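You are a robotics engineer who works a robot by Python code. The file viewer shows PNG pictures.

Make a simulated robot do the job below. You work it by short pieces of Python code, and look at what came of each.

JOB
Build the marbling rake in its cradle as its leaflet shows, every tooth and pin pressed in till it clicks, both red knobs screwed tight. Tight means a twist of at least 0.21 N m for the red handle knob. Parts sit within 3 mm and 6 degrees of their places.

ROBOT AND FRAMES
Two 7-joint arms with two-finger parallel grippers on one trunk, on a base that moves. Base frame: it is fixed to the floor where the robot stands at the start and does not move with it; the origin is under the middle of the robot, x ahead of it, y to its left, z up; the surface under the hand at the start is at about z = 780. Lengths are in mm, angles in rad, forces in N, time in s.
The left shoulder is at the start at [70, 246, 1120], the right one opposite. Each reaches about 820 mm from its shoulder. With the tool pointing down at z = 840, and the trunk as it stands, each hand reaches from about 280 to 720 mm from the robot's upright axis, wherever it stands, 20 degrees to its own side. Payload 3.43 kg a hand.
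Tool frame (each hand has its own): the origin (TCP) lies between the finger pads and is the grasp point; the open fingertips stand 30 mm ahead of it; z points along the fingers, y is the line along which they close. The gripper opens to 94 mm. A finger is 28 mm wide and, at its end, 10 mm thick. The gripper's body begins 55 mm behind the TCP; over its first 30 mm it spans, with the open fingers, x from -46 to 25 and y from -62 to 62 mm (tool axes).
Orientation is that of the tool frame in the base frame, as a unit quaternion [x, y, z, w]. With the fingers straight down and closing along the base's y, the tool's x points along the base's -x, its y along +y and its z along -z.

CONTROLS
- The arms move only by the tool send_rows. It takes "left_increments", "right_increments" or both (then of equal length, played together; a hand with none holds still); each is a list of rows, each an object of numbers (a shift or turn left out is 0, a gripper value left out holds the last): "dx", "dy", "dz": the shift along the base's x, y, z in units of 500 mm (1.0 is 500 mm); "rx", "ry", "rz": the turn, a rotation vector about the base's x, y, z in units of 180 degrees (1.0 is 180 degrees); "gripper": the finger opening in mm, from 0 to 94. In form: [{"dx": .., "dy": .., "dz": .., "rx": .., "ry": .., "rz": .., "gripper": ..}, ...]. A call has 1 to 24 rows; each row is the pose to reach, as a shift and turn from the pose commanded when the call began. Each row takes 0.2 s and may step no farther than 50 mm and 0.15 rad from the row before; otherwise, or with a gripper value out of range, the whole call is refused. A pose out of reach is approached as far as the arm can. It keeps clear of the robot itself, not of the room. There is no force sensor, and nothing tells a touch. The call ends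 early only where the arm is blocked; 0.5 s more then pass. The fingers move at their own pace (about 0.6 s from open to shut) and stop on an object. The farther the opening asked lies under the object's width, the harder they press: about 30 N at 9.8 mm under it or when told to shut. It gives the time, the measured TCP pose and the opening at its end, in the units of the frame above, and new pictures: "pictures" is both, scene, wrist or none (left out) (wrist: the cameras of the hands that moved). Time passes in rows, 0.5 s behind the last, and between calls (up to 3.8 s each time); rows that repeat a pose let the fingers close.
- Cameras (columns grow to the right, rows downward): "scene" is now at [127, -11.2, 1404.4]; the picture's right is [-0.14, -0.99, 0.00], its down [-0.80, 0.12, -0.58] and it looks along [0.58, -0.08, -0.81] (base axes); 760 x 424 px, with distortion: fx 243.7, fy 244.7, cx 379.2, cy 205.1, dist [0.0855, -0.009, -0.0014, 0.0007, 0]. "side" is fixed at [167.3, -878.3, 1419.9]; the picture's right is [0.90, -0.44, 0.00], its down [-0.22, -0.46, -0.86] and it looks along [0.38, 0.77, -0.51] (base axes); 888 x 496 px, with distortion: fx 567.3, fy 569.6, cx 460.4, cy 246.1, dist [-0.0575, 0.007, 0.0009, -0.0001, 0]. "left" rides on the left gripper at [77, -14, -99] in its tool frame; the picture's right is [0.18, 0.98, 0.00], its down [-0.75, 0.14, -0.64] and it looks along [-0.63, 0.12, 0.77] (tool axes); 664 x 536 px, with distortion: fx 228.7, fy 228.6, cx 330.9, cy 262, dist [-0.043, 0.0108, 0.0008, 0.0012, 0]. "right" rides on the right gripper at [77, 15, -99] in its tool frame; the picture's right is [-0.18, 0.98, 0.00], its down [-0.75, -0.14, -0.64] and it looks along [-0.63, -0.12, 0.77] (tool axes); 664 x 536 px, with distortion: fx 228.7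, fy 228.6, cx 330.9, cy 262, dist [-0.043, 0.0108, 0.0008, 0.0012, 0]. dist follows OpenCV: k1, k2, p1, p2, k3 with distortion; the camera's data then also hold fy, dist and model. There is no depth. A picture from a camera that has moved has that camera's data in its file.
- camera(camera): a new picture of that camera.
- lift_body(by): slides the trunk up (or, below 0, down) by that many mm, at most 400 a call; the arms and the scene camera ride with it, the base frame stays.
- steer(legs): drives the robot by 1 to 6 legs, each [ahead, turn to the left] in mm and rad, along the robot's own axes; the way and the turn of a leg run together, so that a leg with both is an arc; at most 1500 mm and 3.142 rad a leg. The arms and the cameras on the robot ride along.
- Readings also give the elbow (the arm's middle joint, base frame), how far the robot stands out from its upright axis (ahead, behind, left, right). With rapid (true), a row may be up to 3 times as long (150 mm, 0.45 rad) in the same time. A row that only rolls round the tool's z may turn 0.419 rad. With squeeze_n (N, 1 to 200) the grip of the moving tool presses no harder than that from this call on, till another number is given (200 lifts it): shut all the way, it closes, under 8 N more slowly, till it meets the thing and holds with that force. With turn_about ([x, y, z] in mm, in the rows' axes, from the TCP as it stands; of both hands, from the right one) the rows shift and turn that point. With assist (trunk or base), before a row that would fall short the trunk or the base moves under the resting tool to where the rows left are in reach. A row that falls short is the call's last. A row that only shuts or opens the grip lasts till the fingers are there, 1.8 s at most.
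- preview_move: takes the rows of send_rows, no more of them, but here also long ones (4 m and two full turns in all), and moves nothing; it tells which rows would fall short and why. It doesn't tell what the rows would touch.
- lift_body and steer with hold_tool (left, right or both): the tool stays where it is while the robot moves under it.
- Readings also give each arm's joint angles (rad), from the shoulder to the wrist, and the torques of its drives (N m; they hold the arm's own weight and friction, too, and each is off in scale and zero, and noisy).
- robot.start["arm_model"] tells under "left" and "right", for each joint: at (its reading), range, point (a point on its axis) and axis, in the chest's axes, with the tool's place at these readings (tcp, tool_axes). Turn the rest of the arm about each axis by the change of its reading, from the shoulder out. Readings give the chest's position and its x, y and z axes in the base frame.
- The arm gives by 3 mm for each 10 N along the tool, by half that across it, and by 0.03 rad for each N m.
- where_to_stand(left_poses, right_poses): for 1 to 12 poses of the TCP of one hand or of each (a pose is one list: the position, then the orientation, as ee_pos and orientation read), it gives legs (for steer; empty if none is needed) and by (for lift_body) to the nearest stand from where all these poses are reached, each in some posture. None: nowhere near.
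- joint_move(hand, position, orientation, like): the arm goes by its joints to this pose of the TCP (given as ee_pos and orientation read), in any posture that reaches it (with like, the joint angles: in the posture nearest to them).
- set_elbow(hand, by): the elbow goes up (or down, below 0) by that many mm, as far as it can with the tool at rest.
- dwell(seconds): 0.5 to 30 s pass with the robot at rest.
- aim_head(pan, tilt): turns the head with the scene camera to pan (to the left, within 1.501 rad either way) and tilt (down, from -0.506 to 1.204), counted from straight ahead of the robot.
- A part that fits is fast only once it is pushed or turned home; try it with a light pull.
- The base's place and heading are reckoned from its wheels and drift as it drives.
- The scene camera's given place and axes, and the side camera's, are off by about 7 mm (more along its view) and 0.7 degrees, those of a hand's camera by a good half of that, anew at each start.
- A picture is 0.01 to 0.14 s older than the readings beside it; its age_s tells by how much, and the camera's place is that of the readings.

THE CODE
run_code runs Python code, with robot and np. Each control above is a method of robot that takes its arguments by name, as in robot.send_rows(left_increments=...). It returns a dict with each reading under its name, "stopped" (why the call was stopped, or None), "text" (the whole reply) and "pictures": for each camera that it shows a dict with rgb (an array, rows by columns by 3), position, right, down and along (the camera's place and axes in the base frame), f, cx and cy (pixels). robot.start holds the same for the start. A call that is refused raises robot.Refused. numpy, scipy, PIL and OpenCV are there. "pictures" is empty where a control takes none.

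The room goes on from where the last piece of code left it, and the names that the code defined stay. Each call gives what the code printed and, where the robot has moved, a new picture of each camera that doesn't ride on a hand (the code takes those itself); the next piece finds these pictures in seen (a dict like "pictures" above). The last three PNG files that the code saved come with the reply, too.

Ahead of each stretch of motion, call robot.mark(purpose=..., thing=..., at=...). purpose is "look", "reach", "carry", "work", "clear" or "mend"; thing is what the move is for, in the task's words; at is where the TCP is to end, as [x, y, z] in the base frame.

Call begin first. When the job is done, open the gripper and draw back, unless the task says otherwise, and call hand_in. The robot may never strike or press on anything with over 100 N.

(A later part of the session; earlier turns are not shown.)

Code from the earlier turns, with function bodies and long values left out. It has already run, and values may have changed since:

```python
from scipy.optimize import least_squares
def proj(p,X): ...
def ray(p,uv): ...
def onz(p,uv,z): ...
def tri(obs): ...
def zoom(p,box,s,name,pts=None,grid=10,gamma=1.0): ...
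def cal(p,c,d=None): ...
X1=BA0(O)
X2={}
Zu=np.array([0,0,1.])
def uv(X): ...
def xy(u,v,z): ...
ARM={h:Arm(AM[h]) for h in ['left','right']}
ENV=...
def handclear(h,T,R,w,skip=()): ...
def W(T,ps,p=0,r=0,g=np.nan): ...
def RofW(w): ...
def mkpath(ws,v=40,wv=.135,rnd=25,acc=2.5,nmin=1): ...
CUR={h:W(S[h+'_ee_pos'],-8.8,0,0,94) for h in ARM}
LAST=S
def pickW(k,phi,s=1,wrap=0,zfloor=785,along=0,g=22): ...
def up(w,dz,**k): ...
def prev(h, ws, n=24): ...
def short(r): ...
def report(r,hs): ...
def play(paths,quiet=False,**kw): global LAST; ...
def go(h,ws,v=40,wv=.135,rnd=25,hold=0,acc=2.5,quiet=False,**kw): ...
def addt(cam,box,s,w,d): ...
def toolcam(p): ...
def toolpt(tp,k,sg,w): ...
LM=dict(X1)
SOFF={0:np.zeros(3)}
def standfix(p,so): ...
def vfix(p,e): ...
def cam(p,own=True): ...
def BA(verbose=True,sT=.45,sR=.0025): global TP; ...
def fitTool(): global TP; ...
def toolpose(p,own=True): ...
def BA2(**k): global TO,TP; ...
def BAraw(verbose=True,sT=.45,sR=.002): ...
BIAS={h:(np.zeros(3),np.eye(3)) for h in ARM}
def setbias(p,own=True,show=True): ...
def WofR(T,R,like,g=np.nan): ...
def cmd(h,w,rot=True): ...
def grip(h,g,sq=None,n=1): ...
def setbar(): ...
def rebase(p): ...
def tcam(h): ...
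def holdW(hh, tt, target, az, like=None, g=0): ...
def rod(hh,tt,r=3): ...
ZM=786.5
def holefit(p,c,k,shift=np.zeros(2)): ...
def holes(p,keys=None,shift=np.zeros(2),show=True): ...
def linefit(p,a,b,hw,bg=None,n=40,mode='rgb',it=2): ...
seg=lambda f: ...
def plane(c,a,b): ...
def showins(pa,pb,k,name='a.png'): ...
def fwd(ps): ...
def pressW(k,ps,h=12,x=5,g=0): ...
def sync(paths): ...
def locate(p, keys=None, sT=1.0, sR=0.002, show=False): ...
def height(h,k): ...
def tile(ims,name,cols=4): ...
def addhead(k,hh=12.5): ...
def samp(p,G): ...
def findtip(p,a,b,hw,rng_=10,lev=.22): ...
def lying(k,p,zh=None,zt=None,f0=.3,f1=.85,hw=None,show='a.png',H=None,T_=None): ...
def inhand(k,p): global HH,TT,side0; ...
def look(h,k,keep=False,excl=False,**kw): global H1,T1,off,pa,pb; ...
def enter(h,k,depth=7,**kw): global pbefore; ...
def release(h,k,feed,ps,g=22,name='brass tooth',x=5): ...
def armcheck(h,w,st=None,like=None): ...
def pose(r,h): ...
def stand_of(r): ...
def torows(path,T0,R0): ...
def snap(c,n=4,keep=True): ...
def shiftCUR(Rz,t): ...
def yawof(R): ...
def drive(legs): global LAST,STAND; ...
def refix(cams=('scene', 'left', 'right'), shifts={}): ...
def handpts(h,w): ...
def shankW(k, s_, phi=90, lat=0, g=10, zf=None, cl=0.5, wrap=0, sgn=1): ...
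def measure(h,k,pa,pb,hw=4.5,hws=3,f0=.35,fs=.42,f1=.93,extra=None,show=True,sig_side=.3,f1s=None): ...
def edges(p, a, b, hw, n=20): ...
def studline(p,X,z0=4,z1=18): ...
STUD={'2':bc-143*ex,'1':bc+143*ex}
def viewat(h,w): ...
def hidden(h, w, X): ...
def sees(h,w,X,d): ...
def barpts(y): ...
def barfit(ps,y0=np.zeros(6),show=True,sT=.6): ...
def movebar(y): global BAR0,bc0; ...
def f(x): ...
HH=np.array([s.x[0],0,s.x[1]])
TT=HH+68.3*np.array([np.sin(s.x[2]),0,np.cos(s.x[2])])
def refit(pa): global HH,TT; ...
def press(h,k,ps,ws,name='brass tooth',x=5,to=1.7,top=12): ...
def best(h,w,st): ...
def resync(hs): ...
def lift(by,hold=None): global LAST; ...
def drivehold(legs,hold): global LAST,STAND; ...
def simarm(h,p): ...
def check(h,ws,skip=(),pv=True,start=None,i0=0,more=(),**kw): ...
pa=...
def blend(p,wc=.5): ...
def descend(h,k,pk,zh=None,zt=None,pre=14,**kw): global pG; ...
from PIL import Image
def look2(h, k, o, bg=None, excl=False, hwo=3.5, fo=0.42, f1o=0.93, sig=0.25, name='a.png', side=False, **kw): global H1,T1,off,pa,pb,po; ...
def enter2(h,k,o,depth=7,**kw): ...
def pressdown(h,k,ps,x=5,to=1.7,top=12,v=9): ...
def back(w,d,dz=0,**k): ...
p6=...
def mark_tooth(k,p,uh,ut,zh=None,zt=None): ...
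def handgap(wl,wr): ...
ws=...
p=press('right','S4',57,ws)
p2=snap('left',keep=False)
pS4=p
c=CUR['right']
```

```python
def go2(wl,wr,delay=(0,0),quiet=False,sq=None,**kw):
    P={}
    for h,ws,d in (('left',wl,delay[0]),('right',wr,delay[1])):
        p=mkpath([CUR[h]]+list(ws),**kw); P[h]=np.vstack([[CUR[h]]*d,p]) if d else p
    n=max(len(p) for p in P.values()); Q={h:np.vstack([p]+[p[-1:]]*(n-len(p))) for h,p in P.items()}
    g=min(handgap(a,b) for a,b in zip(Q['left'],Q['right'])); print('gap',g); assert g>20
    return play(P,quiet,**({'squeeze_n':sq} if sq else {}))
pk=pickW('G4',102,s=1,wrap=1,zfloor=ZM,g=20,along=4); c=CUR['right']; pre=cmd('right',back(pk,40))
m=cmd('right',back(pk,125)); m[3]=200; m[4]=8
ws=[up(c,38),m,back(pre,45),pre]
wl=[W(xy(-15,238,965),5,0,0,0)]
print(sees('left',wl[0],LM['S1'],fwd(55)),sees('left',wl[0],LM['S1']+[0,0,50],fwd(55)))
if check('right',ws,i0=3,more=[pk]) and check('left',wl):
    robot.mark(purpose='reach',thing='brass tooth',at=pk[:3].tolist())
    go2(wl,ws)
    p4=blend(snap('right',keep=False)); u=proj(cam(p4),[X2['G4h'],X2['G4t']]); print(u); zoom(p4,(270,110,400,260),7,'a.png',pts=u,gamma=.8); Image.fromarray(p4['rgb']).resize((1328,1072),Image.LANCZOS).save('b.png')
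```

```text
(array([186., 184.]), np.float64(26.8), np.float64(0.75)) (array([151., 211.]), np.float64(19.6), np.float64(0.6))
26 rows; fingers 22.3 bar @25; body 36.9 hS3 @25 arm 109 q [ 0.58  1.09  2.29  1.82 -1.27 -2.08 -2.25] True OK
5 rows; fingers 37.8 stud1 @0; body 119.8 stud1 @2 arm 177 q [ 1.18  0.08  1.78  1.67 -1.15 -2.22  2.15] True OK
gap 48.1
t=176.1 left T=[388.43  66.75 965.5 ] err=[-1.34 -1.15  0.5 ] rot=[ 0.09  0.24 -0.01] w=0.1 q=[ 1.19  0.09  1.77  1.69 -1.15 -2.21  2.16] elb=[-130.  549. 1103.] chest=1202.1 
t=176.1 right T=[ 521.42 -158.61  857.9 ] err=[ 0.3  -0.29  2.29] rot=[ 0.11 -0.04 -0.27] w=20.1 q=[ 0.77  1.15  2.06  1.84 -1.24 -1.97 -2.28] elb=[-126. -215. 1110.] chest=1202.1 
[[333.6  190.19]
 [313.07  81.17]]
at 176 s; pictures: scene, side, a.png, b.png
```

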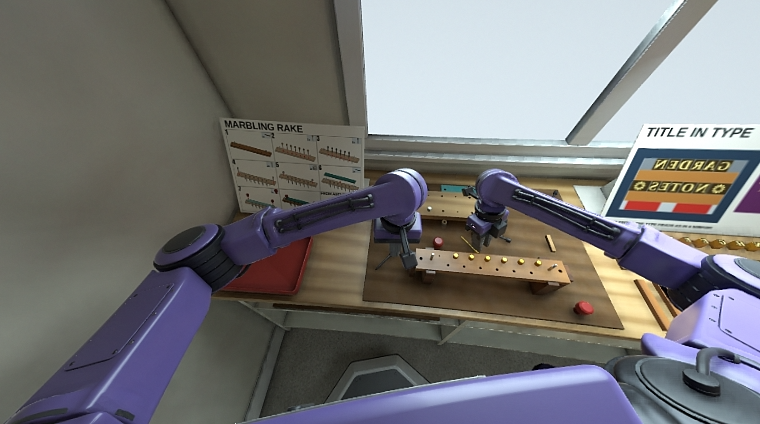

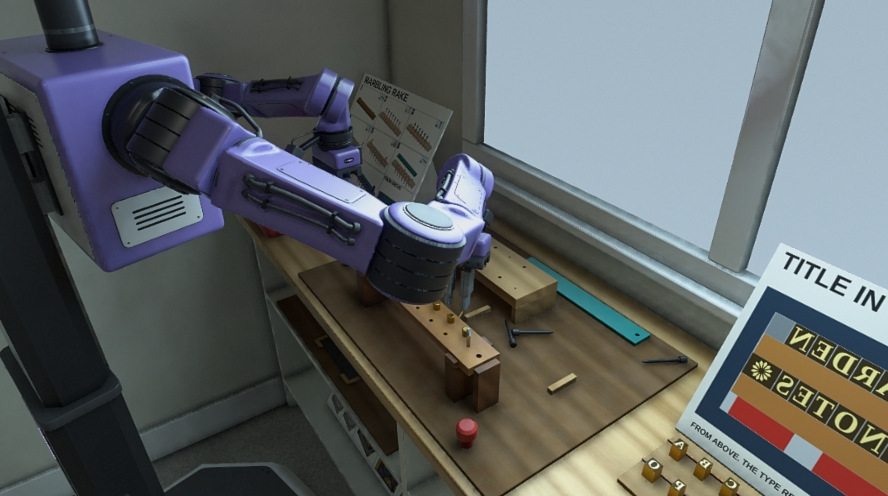

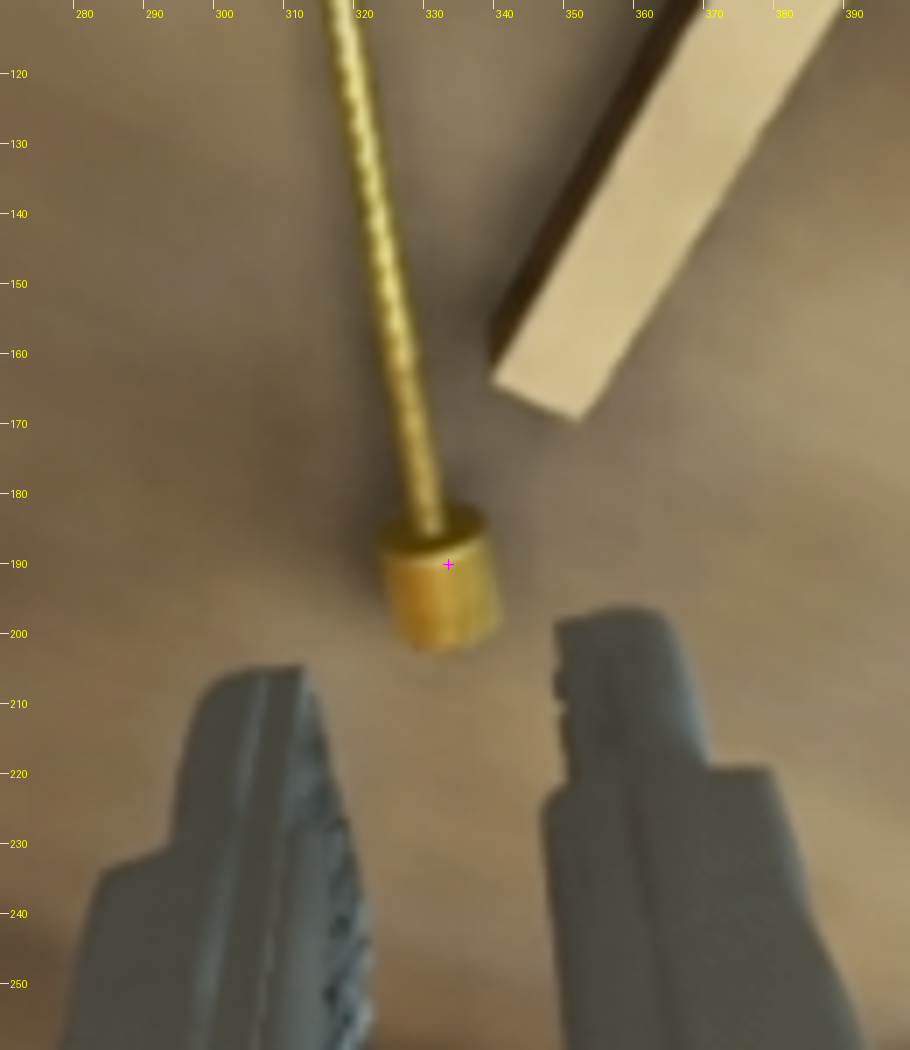

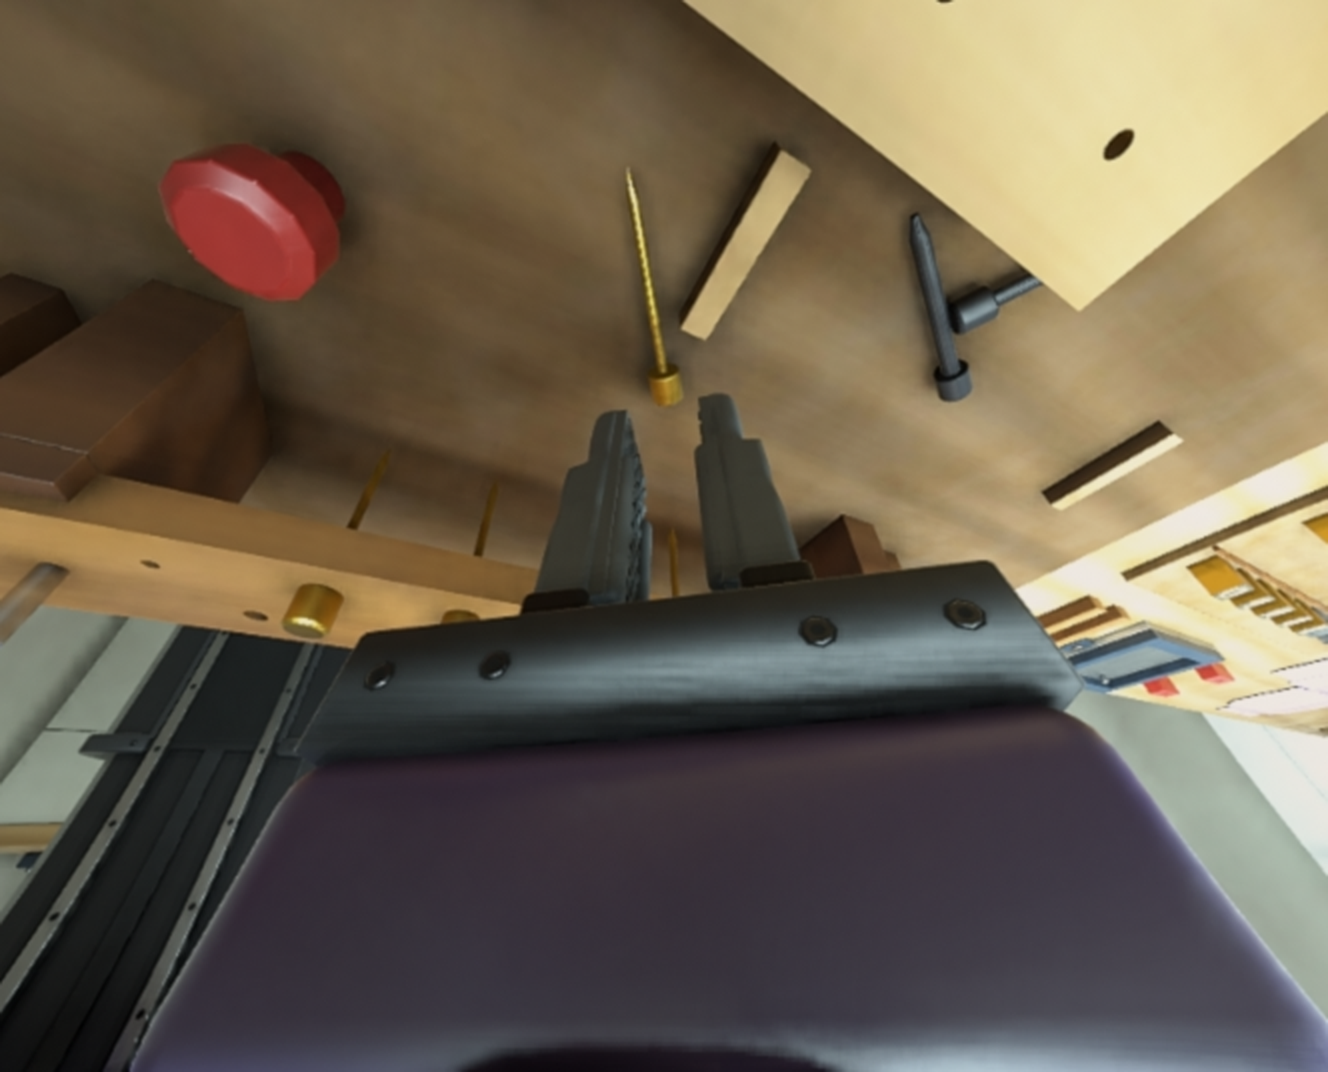

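```python
setbias(p4); mark_tooth('G4',p4,(332.3,192),(314,83.3))
print([uv(onz(cam(p4),np.array(a,float),796)) for a in [(340,164),(352,169.5)]])
pk=pickW('G4',102,s=1,wrap=1,zfloor=ZM-.3,g=20,along=4.5); c=cmd('right',pk); print(handclear('right',pk[:3],RofW(pk),20))
if check('right',[back(c,14),c]):
    go('right',[back(c,14),c],v=15,acc=1.5)
    pG=blend(snap('right',keep=False)); T,R=toolpose(pG); print('in hand',R.T@(X2['G4h']-T),R.T@(X2['G4t']-T),LAST['right_joint torques'])
    zoom(pG,(270,30,400,250),4.5,'a.png',pts=proj(cam(pG),[X2['G4h'],X2['G4t']]),gamma=.8)
```

```text
bias [ 0.3  -0.15  2.19] [ 0.11 -0.04 -0.27] true-reading [ 0.    0.15 -0.09]
G4 head moved [-1.84 -0.14] tip [-0.52 -0.94] length 68.4
[array([ 96.52,  -4.52, 796.  ]), array([ 96.63, -13.8 , 796.  ])]
((np.float64(10.1), 'st1'), (np.float64(7.4), 'bar'))
4 rows; fingers 9.5 st1 @2; body 5.3 bar @3 arm 91 q [ 0.69  1.14  2.05  1.79 -1.36 -1.84 -2.33] True OK
t=177.4 right T=[ 514.38 -164.38  819.6 ] err=[0.44 0.83 2.84] rot=[ 0.03 -0.05 -0.05] w=19.6 q=[ 0.69  1.13  2.06  1.8  -1.35 -1.86 -2.32] elb=[-131. -212. 1097.] chest=1201.6 
in hand [ 5.41  0.32 26.69] [72.68  0.57 16.7 ] [8.32, 8.75, 6.06, 2.11, 0.14, -0.1, 0.06]
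at 177 s; pictures: scene, side, a.png
```

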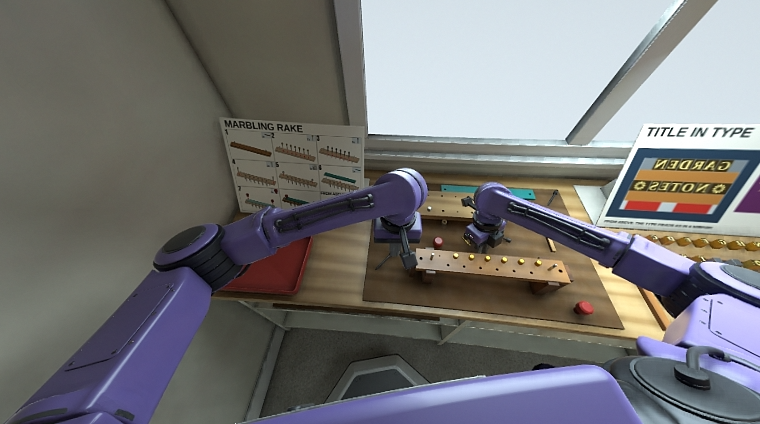

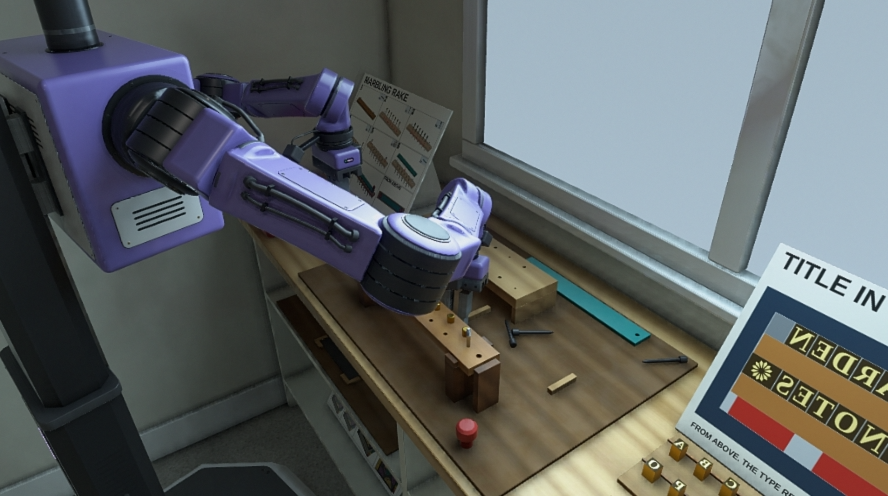

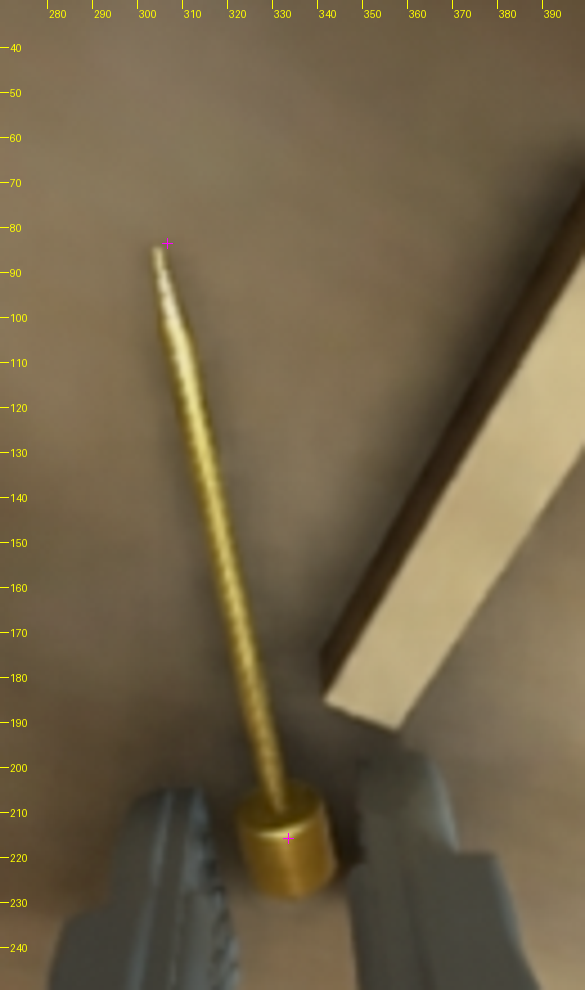

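```python
grip('right',0,15)
inhand('G4',pG)
p=snap('right',keep=False); T,R=toolpose(p); zoom(p,(270,30,400,250),4.5,'a.png',pts=proj(cam(p),[T+R@HH,T+R@TT]))
c=CUR['right']
for az in (45,50,55):
    iw=cmd('right',holdW(HH,TT,LM['S1']+[0,0,9],az)); print(iw,uv(iw[:3]))
    ws=[back(c,70),W(xy(105,20,935),170,12,0,0),W(xy(115,50,990),85,30,0,0),W(xy(95,85,1015),60,85,0,0),W(xy(15,100,1005),az,98,0,0),up(iw,20),iw]
    check('right',ws,i0=3,more=[up(iw,-27)]); P=mkpath([c]+ws); print(min(handgap(CUR['left'],w) for w in P))
```

```text
t=178.4 right T=[ 514.08 -164.08  821.3 ] err=[0.14 1.12 4.54] rot=[ 0.13 -0.26  0.06] w=10.6 q=[ 0.68  1.14  2.06  1.8  -1.35 -1.85 -2.32] elb=[-131. -213. 1097.] chest=1200.0 
in hand [ 5.41  0.   26.69] [72.68  0.   16.7 ] angle 98.44397475049205
[419.81 -70.21 947.66  45.05  98.33   0.22   0.  ] [ -6.44  96.92 947.66]
34 rows; fingers 31.6 bar @3; body 24.1 bar @30 held [3, 21, 21, 22, 26, 33, 40, 48, 56, 60, 64, 67, 70, 74, 78, 83, 88, 93, 98, 104, 102, 97, 93, 91, 90, 91, 93, 96, 89, 72, 48, 24, 14, 7] arm 68 q [ 2.2   2.29  0.02  2.27  0.64 -0.59 -2.96] True OK
66.5
[421.78 -71.53 947.66  50.12  98.32   0.15   0.  ] [ -4.69  95.31 947.66]
33 rows; fingers 31.8 bar @3; body 20.8 bar @29 held [4, 21, 21, 22, 27, 33, 41, 49, 57, 61, 64, 67, 71, 75, 79, 84, 89, 94, 100, 104, 100, 96, 92, 91, 90, 91, 94, 94, 77, 49, 24, 14, 7] arm 55 q [ 2.21  2.1   0.01  2.24  0.8  -0.7  -2.96] True OK
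66.2
[423.86 -72.67 947.66  55.19  98.32   0.08   0.  ] [ -2.81  93.87 947.66]
33 rows; fingers 31.7 bar @3; body 14.8 bar @30 held [3, 21, 21, 22, 27, 33, 41, 49, 57, 61, 64, 67, 71, 75, 79, 84, 89, 94, 100, 104, 100, 96, 93, 91, 90, 91, 94, 95, 78, 48, 23, 14, 7] arm 42 q [ 2.22  1.86 -0.05  2.2   1.   -0.86 -2.97] True OK
65.3
at 178 s; pictures: scene, side, a.png
```

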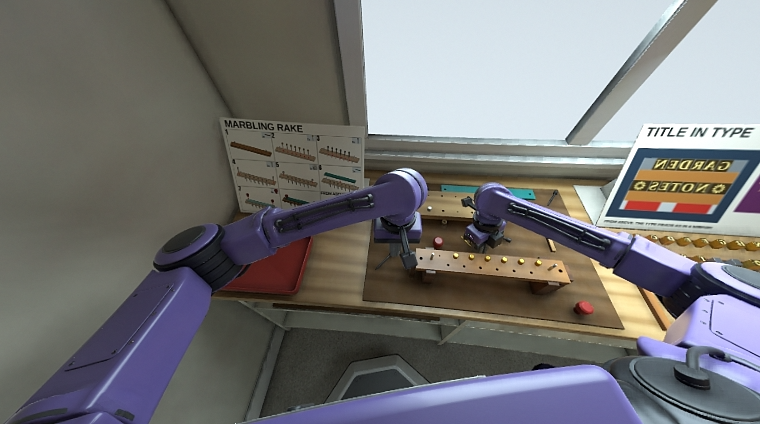

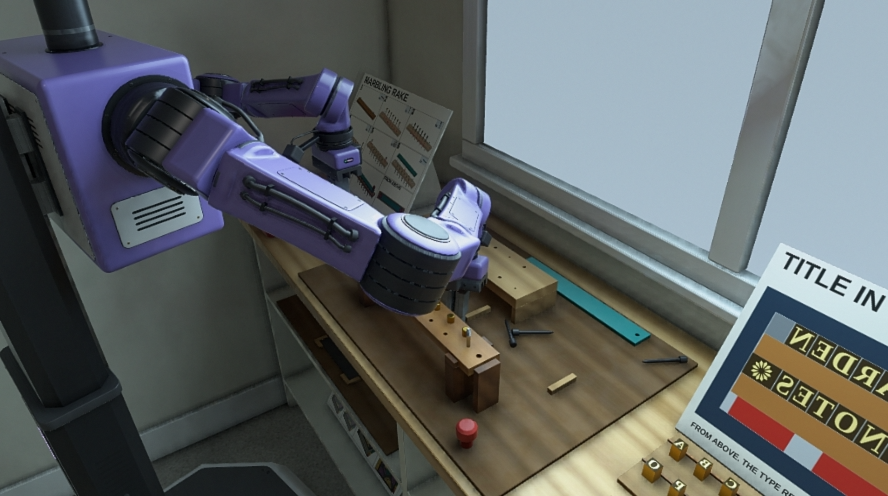

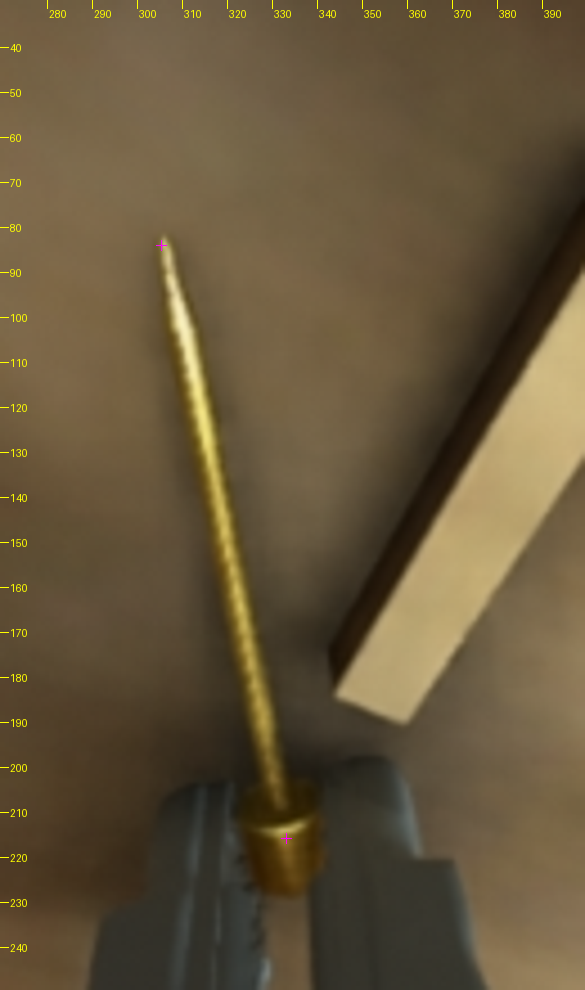

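```python
az=45; iw=cmd('right',holdW(HH,TT,LM['S1']+[0,0,9],az))
ws=[back(c,70),W(xy(105,20,935),170,12,0,0),W(xy(115,50,990),85,30,0,0),W(xy(95,85,1015),58,85,0,0),W(xy(15,100,1012),az,98,0,0),up(iw,45)]
if check('right',ws,i0=3,more=[iw,up(iw,-27)]):
    robot.mark(purpose='carry',thing='brass tooth to its hole in the bar',at=iw[:3].tolist())
    go('right',ws)
    look2('right','S1','left',f0=.2,fo=.25)
    tile([zoom(pa,(100,0,600,300),2,None),zoom(po,(60,100,360,300),3,None)],'b.png')
```

```text
33 rows; fingers 31.6 bar @3; body 29.0 hS4 @28 held [3, 21, 21, 22, 26, 33, 40, 49, 56, 60, 64, 67, 70, 74, 78, 83, 88, 93, 98, 104, 102, 97, 93, 91, 90, 91, 93, 96, 90, 73, 51, 34, 29] arm 87 q [ 2.09  2.29  0.18  2.41  0.65 -0.5  -2.97] True OK
t=187.1 right T=[419.91 -69.53 994.5 ] err=[0.11 0.68 1.84] rot=[0.26 0.03 0.2 ] w=10.6 q=[ 2.13  2.4   0.18  2.42  0.36 -0.45 -2.73] elb=[-401. -227. 1064.] chest=1202.0 
bias [0.11 0.68 1.84] [0.26 0.03 0.2 ] true-reading [ 0. -0.  0.]
holes None 8
right shift px [-2.51  0.52] [-0.72  0.15] fit 0.43 width 3.3 hole res [0. 0.]
left shift px [-0.22 -0.27] [0.34 0.41] fit 0.69 width 4.8 hole res [ 0.08 -0.  ]
tip shift [0.44 0.03] head shift [ 1.02 -0.98] sd [0.25 0.31] tip-hole [-0.01  1.16 53.69] lean deg [-0.55  0.99]
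at 187 s; pictures: scene, side, a.png, b.png
```

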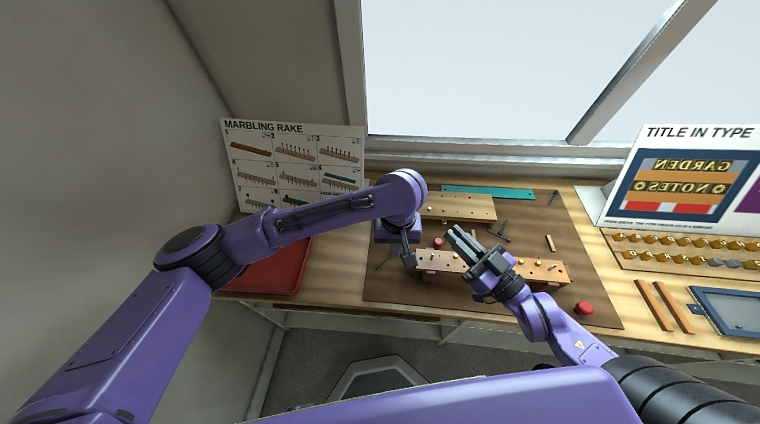

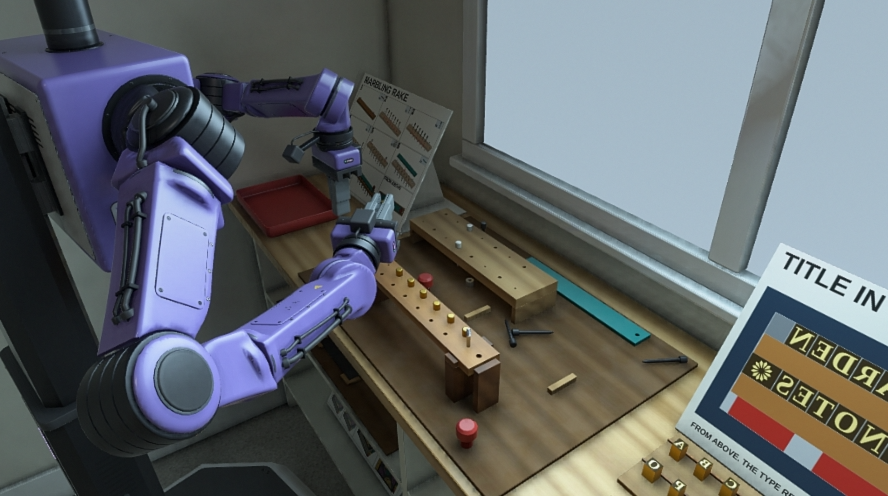

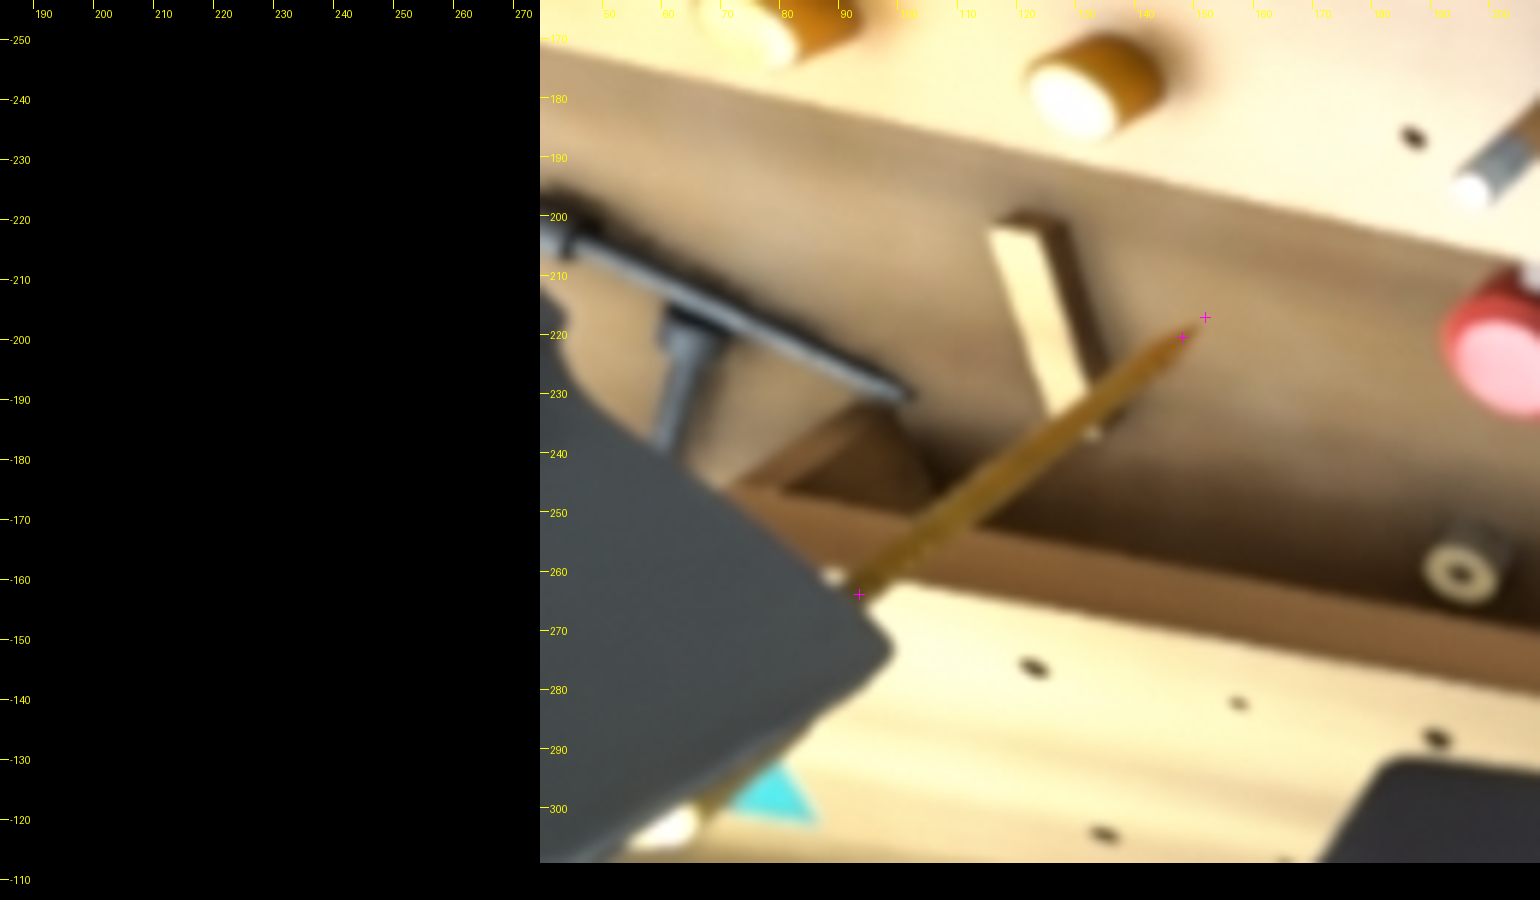

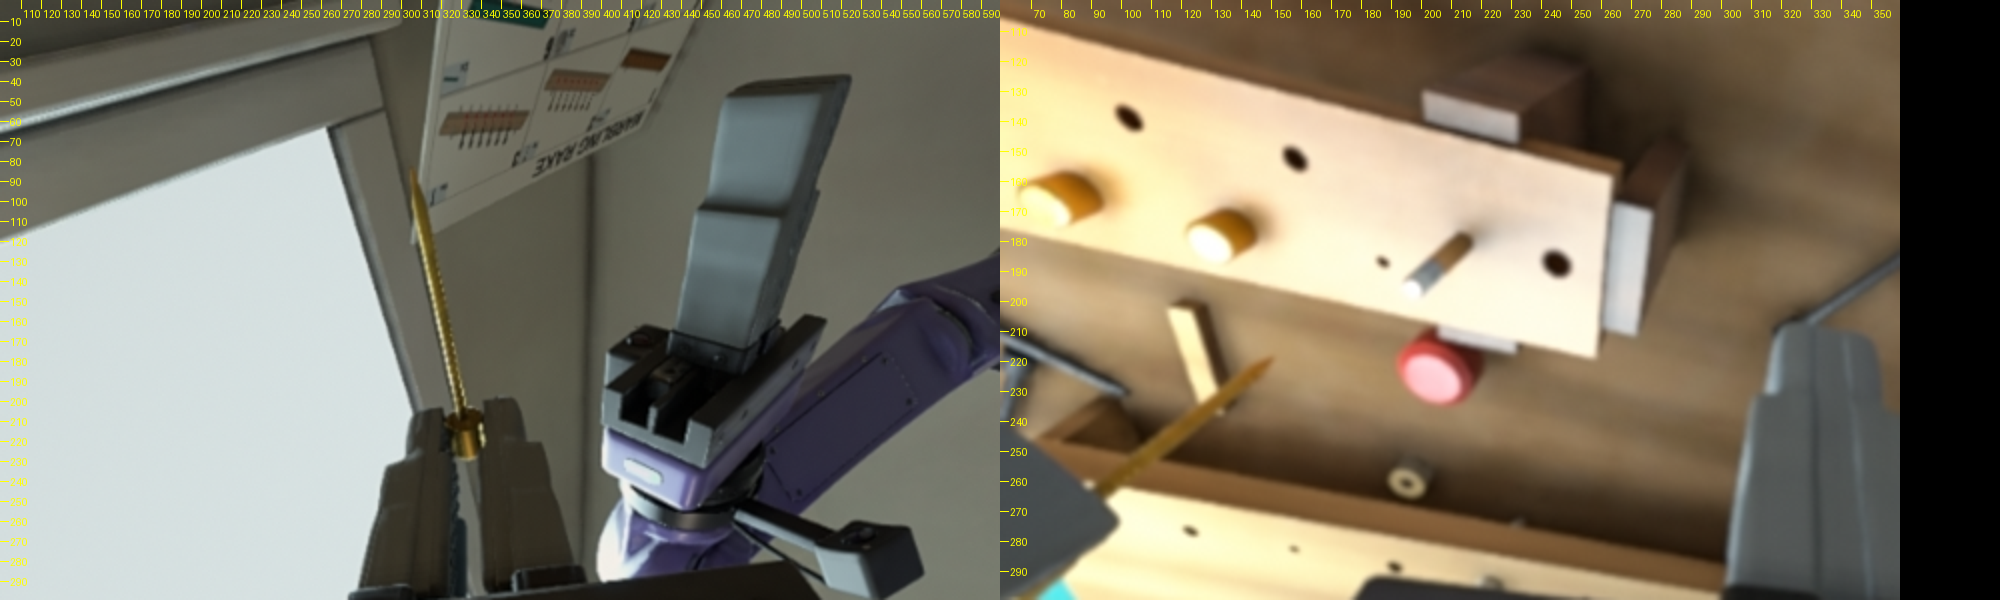

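```python
if check('right',[iw],more=[up(iw,-27)]):
    go('right',[iw],v=25,acc=1.5)
    pa=blend(snap('right',keep=False)); po=locate(snap('left',keep=False)); T,R=toolpose(pa)
    pts=[STUD['1'],STUD['1']+[0,0,32],LM['S2']+[0,0,12],LM['S3']+[0,0,12],T+R@TT,T+R@HH]
    print(STUD, proj(cam(pa),pts))
    tile([zoom(pa,(200,20,420,240),4.5,None,pts=proj(cam(pa),pts),gamma=.8),zoom(po,(120,160,230,270),9,None,pts=proj(cam(po),pts))],'a.png')
```

```text
4 rows; fingers 35.1 stud1 @3; body 33.4 bar @1 held [26, 19, 12, 7] arm 68 q [ 2.21  2.42  0.05  2.27  0.35 -0.55 -2.74] True OK
t=188.5 right T=[419.81 -69.63 949.6 ] err=[0.01 0.58 1.94] rot=[0.15 0.05 0.3 ] w=10.6 q=[ 2.21  2.42  0.06  2.27  0.34 -0.55 -2.73] elb=[-396. -215. 1048.] chest=1202.0 
{'2': array([ 466.63, -309.92,  871.4 ]), '1': array([420.63, -27.64, 871.35])} [[360.16  39.44]
 [365.66 126.19]
 [222.44 132.15]
 [101.7  191.56]
 [305.39  83.98]
 [333.12 215.9 ]]
at 188 s; pictures: scene, side, a.png
```

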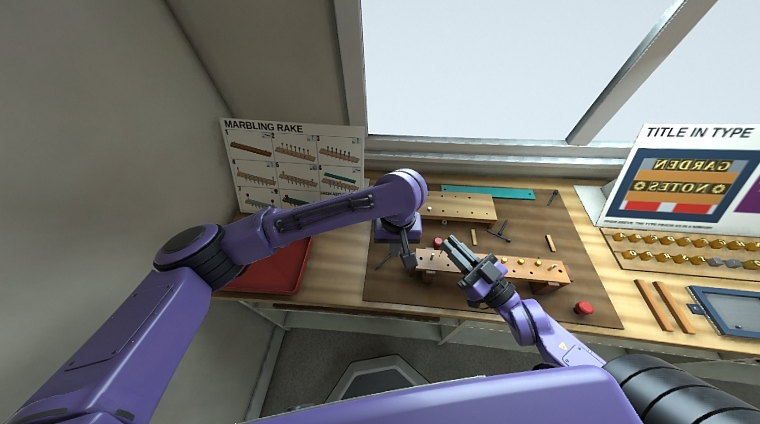

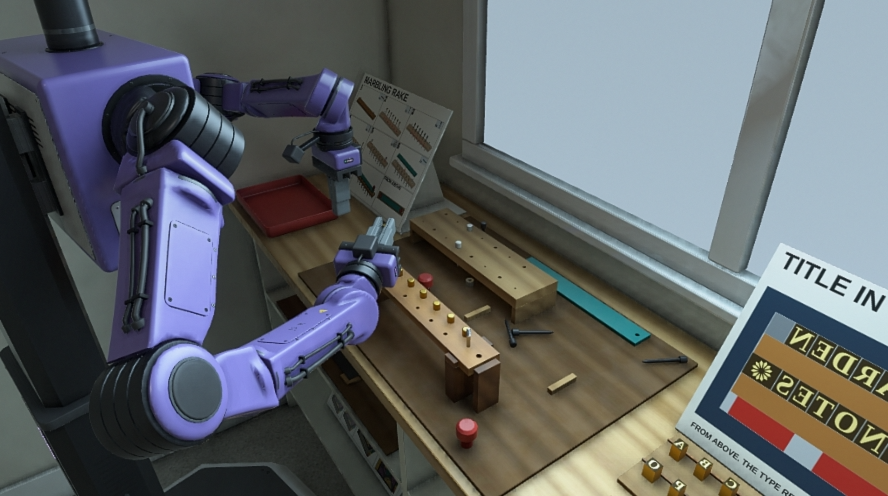

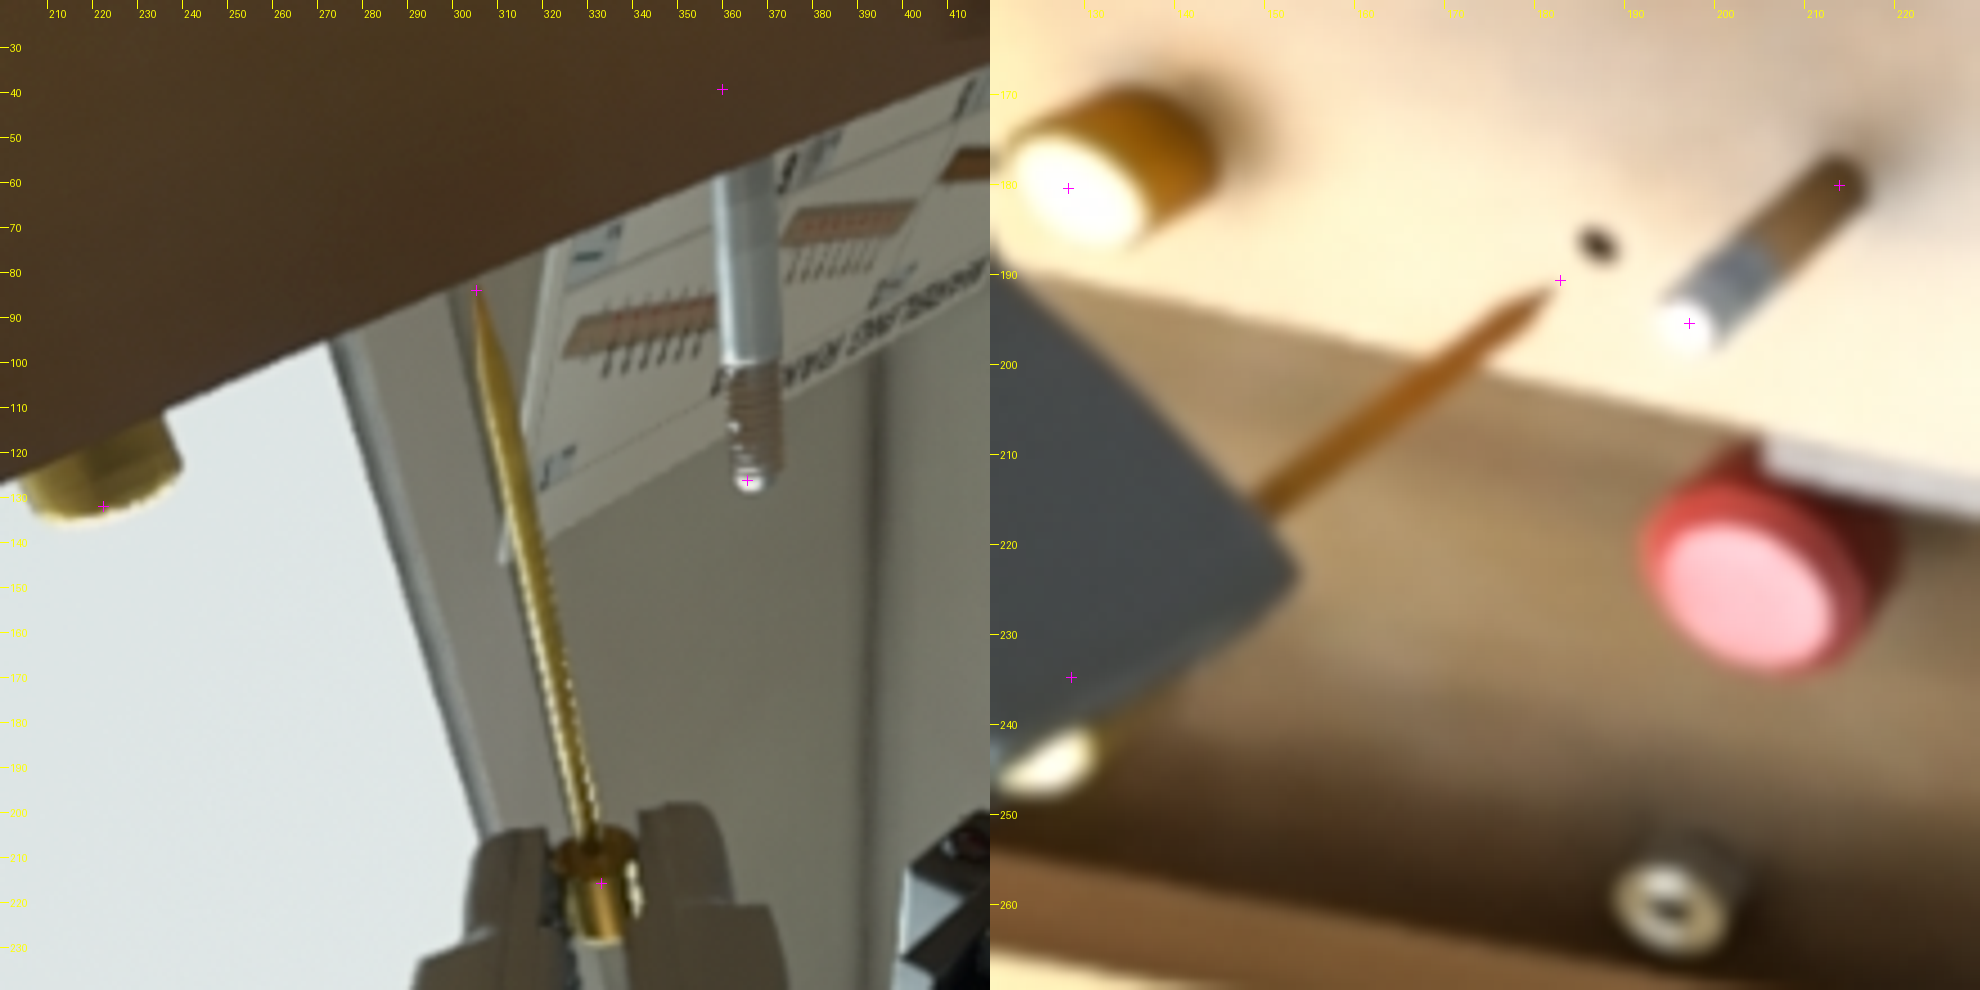

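```python
def locate_lines(p,items,sT=.8,sR=.002):
    # items: (pixel, vertical axis' foot, signed radius, sigma mm): the pixel's ray passes that far to the right(+) of the axis
    e0=p.get('e',np.zeros(6)).copy()
    def f(e):
        c=standfix(vfix(cal(p,p['cam']),e),SOFF[p['stand']]); r=[]
        for u,X,rad,sg in items:
            d=np.ravel(ray(c,np.array(u,float)))[:3]; n=np.cross(d,Zu); n/=np.linalg.norm(n); r.append(((c['position']-X)@n-rad)/sg)
        return np.r_[r,(e[:3]-e0[:3])/sT,e[3:]/sR]
    print('before',f(e0)[:len(items)]*[i[3] for i in items]); s=least_squares(f,e0,x_scale=[1,1,1,.003,.003,.003]); p['e']=s.x; print('after',s.fun[:len(items)]*[i[3] for i in items],s.x-e0)
it=[((365,70),STUD['1'],0,.5),((366.3,100),STUD['1'],0,.5),((236.2,111),LM['S2'],5.5,.5),((239.8,121),LM['S2'],5.5,.5),((203.2,126.5),LM['S2'],-5.5,.4)]
locate_lines(pa,it)
off,H1,T1=measure('right','S1',pa,None,hw=7,f0=.25,extra=[(po,.4,.9,3.5,None,.25)])
tile([zoom(pa,(190,60,330,220),6,None,pts=pa['line'][:2],gamma=.8),zoom(po,(120,160,230,270),9,None,pts=list(po['line'][:2])+[proj(cam(po),T1)[0]])],'a.png')
```

```text
before [ -1.2   -1.03 -12.69 -12.51  10.38]
after [  1.44   1.6  -10.92 -10.75  11.81] [ 2.96 -0.08  0.   -0.   -0.    0.  ]
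right shift px [-2.05  0.43] [-0.43  0.09] fit 0.23 width 6.6 hole res [0. 0.]
left shift px [-1.7 -1.9] [-2.05 -2.42] fit 0.18 width 4.1 hole res [ 0.03 -0.03]
tip shift [-1.31 -1.84] head shift [ 0.26 -1.48] sd [0.25 0.32] tip-hole [ 1.23 -1.25  8.84] lean deg [-1.33 -0.28]
at 188 s; pictures: a.png
```

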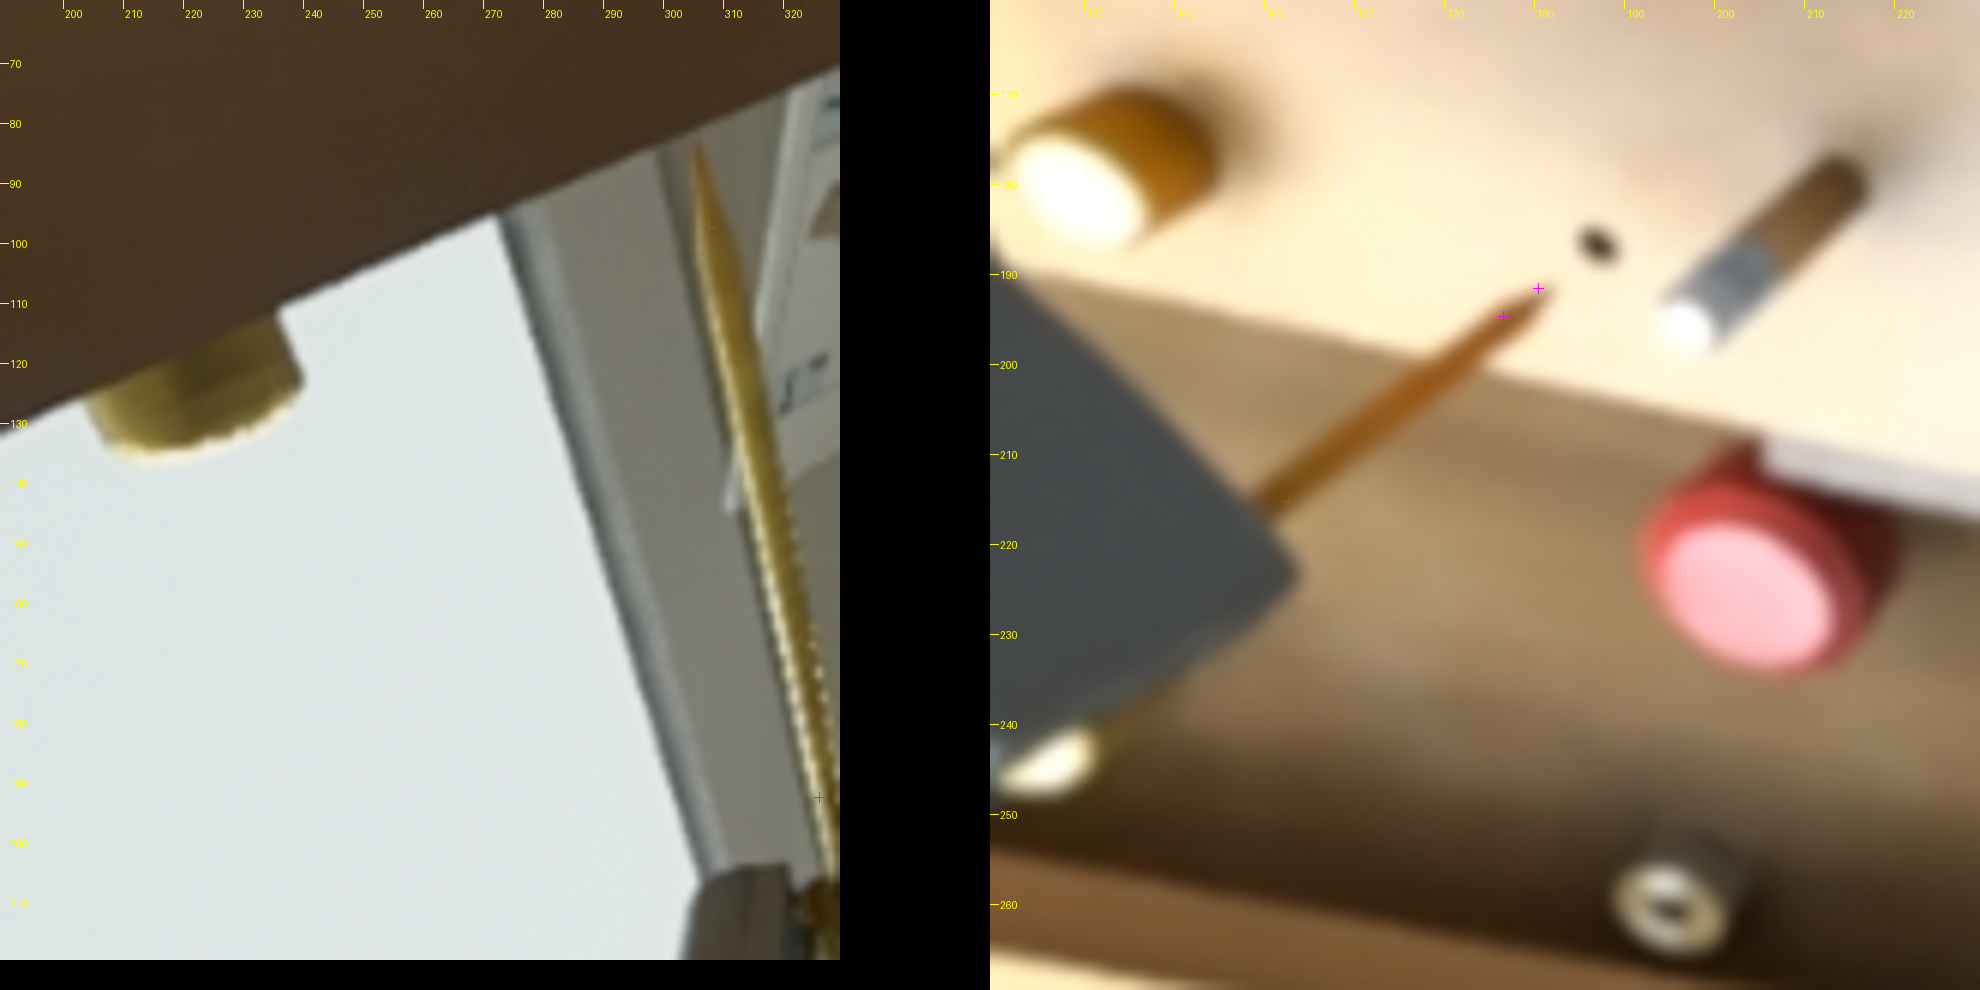

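```python
pa=blend(pa)
it=[((365,70),STUD['1'],0,.5),((366.3,100),STUD['1'],0,.5),((236.2,111),LM['S2'],-5.5,.5),((239.8,121),LM['S2'],-5.5,.5),((203.2,126.5),LM['S2'],5.5,.35)]
locate_lines(pa,it)
def measure_m(h,k,pa,lines):
    # lines: (picture, pixel near head, f, pixel near tip, f, sigma)
    T,R=toolpose(pa); seg=lambda f:T+R@(HH+f*(TT-HH)); A=[];b=[]
    for p,u0,f0,u1,f1,sg in lines:
        c=cam(p); r=(p['obs'][k]-proj(c,LM[k])[0]) if k in p['obs'] else np.zeros(2); n,d=plane(c,np.array(u0)-r,np.array(u1)-r)
        for f,s_ in((f0,sg*1.6),(f1,sg*1.2)): A.append(np.r_[n[:2]*(1-f),n[:2]*f]/s_); b.append((d-n@seg(f))/s_)
    for i in range(2):
        r=np.zeros(4); r[i]=1/1.5; A.append(r); b.append(0)
        r=np.zeros(4); r[i]=-1/1.8; r[2+i]=1/1.8; A.append(r); b.append(0)
    A=np.array(A); x=np.linalg.lstsq(A,np.array(b),rcond=None)[0]
    H1=seg(0)+np.r_[x[:2],0]; T1=seg(1)+np.r_[x[2:],0]; a=(T1-H1)/np.linalg.norm(T1-H1); off=T1-LM[k]
    print('tip shift',x[2:],'head shift',x[:2],'tip-hole',off,'lean',np.degrees(a[:2])); return off,H1,T1
off,H1,T1=measure_m('right','S1',pa,[(pa,(329.3,200),.2,(305.6,83),1.,.2),(po,(152.2,214.3),.4,(181.6,191.8),1.,.25)])
print(tri([(cam(pa),(305.6,82.5)),(cam(po),(182.2,191.3))])[0]-LM['S1'])
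```

```text
before [-1.2  -1.03 -1.69 -1.51 -0.62]
after [-0.12  0.05 -0.64 -0.46  0.38] [ 0.84 -0.66  0.   -0.   -0.   -0.  ]
tip shift [-0.05  0.18] head shift [-0.14 -0.66] tip-hole [0.34 0.13 8.81] lean [0.   0.73]
[0.44 0.11 8.48]
at 188 s; pictures: none, as the robot has not moved
```

```python
refit(pa); c=CUR['right'].copy(); c[:2]-=off[:2]; c[2]-=8.7+8
go('right',[c],v=4.5,acc=1)
pa=blend(snap('right',keep=False)); po=locate(snap('left',keep=False),[j for j in X1 if j!='S1'])
tile([zoom(pa,(200,20,420,240),4.5,None,gamma=.8),zoom(po,(120,160,230,270),9,None,pts=proj(cam(po),[LM['S1'],LM['S1']+[0,0,30]]))],'a.png')
for d in (8,12,16,20): w=up(c,-d); print(d+8,handclear('right',w[:3]+BIAS['right'][0],RofW(w),20))
```

```text
t=189.8 right T=[420.81 -68.92 932.2 ] err=[1.34 1.42 1.24] rot=[0.15 0.05 0.3 ] w=10.6 q=[ 2.25  2.43  0.01  2.22  0.33 -0.58 -2.72] elb=[-393. -212. 1039.] chest=1202.0 
16 ((np.float64(12.0), 'stud1'), (np.float64(16.8), 'mat'))
20 ((np.float64(8.1), 'stud1'), (np.float64(12.8), 'mat'))
24 ((np.float64(4.2), 'stud1'), (np.float64(8.8), 'mat'))
28 ((np.float64(1.4), 'stud1'), (np.float64(4.8), 'mat'))
at 190 s; pictures: scene, side, a.png
```

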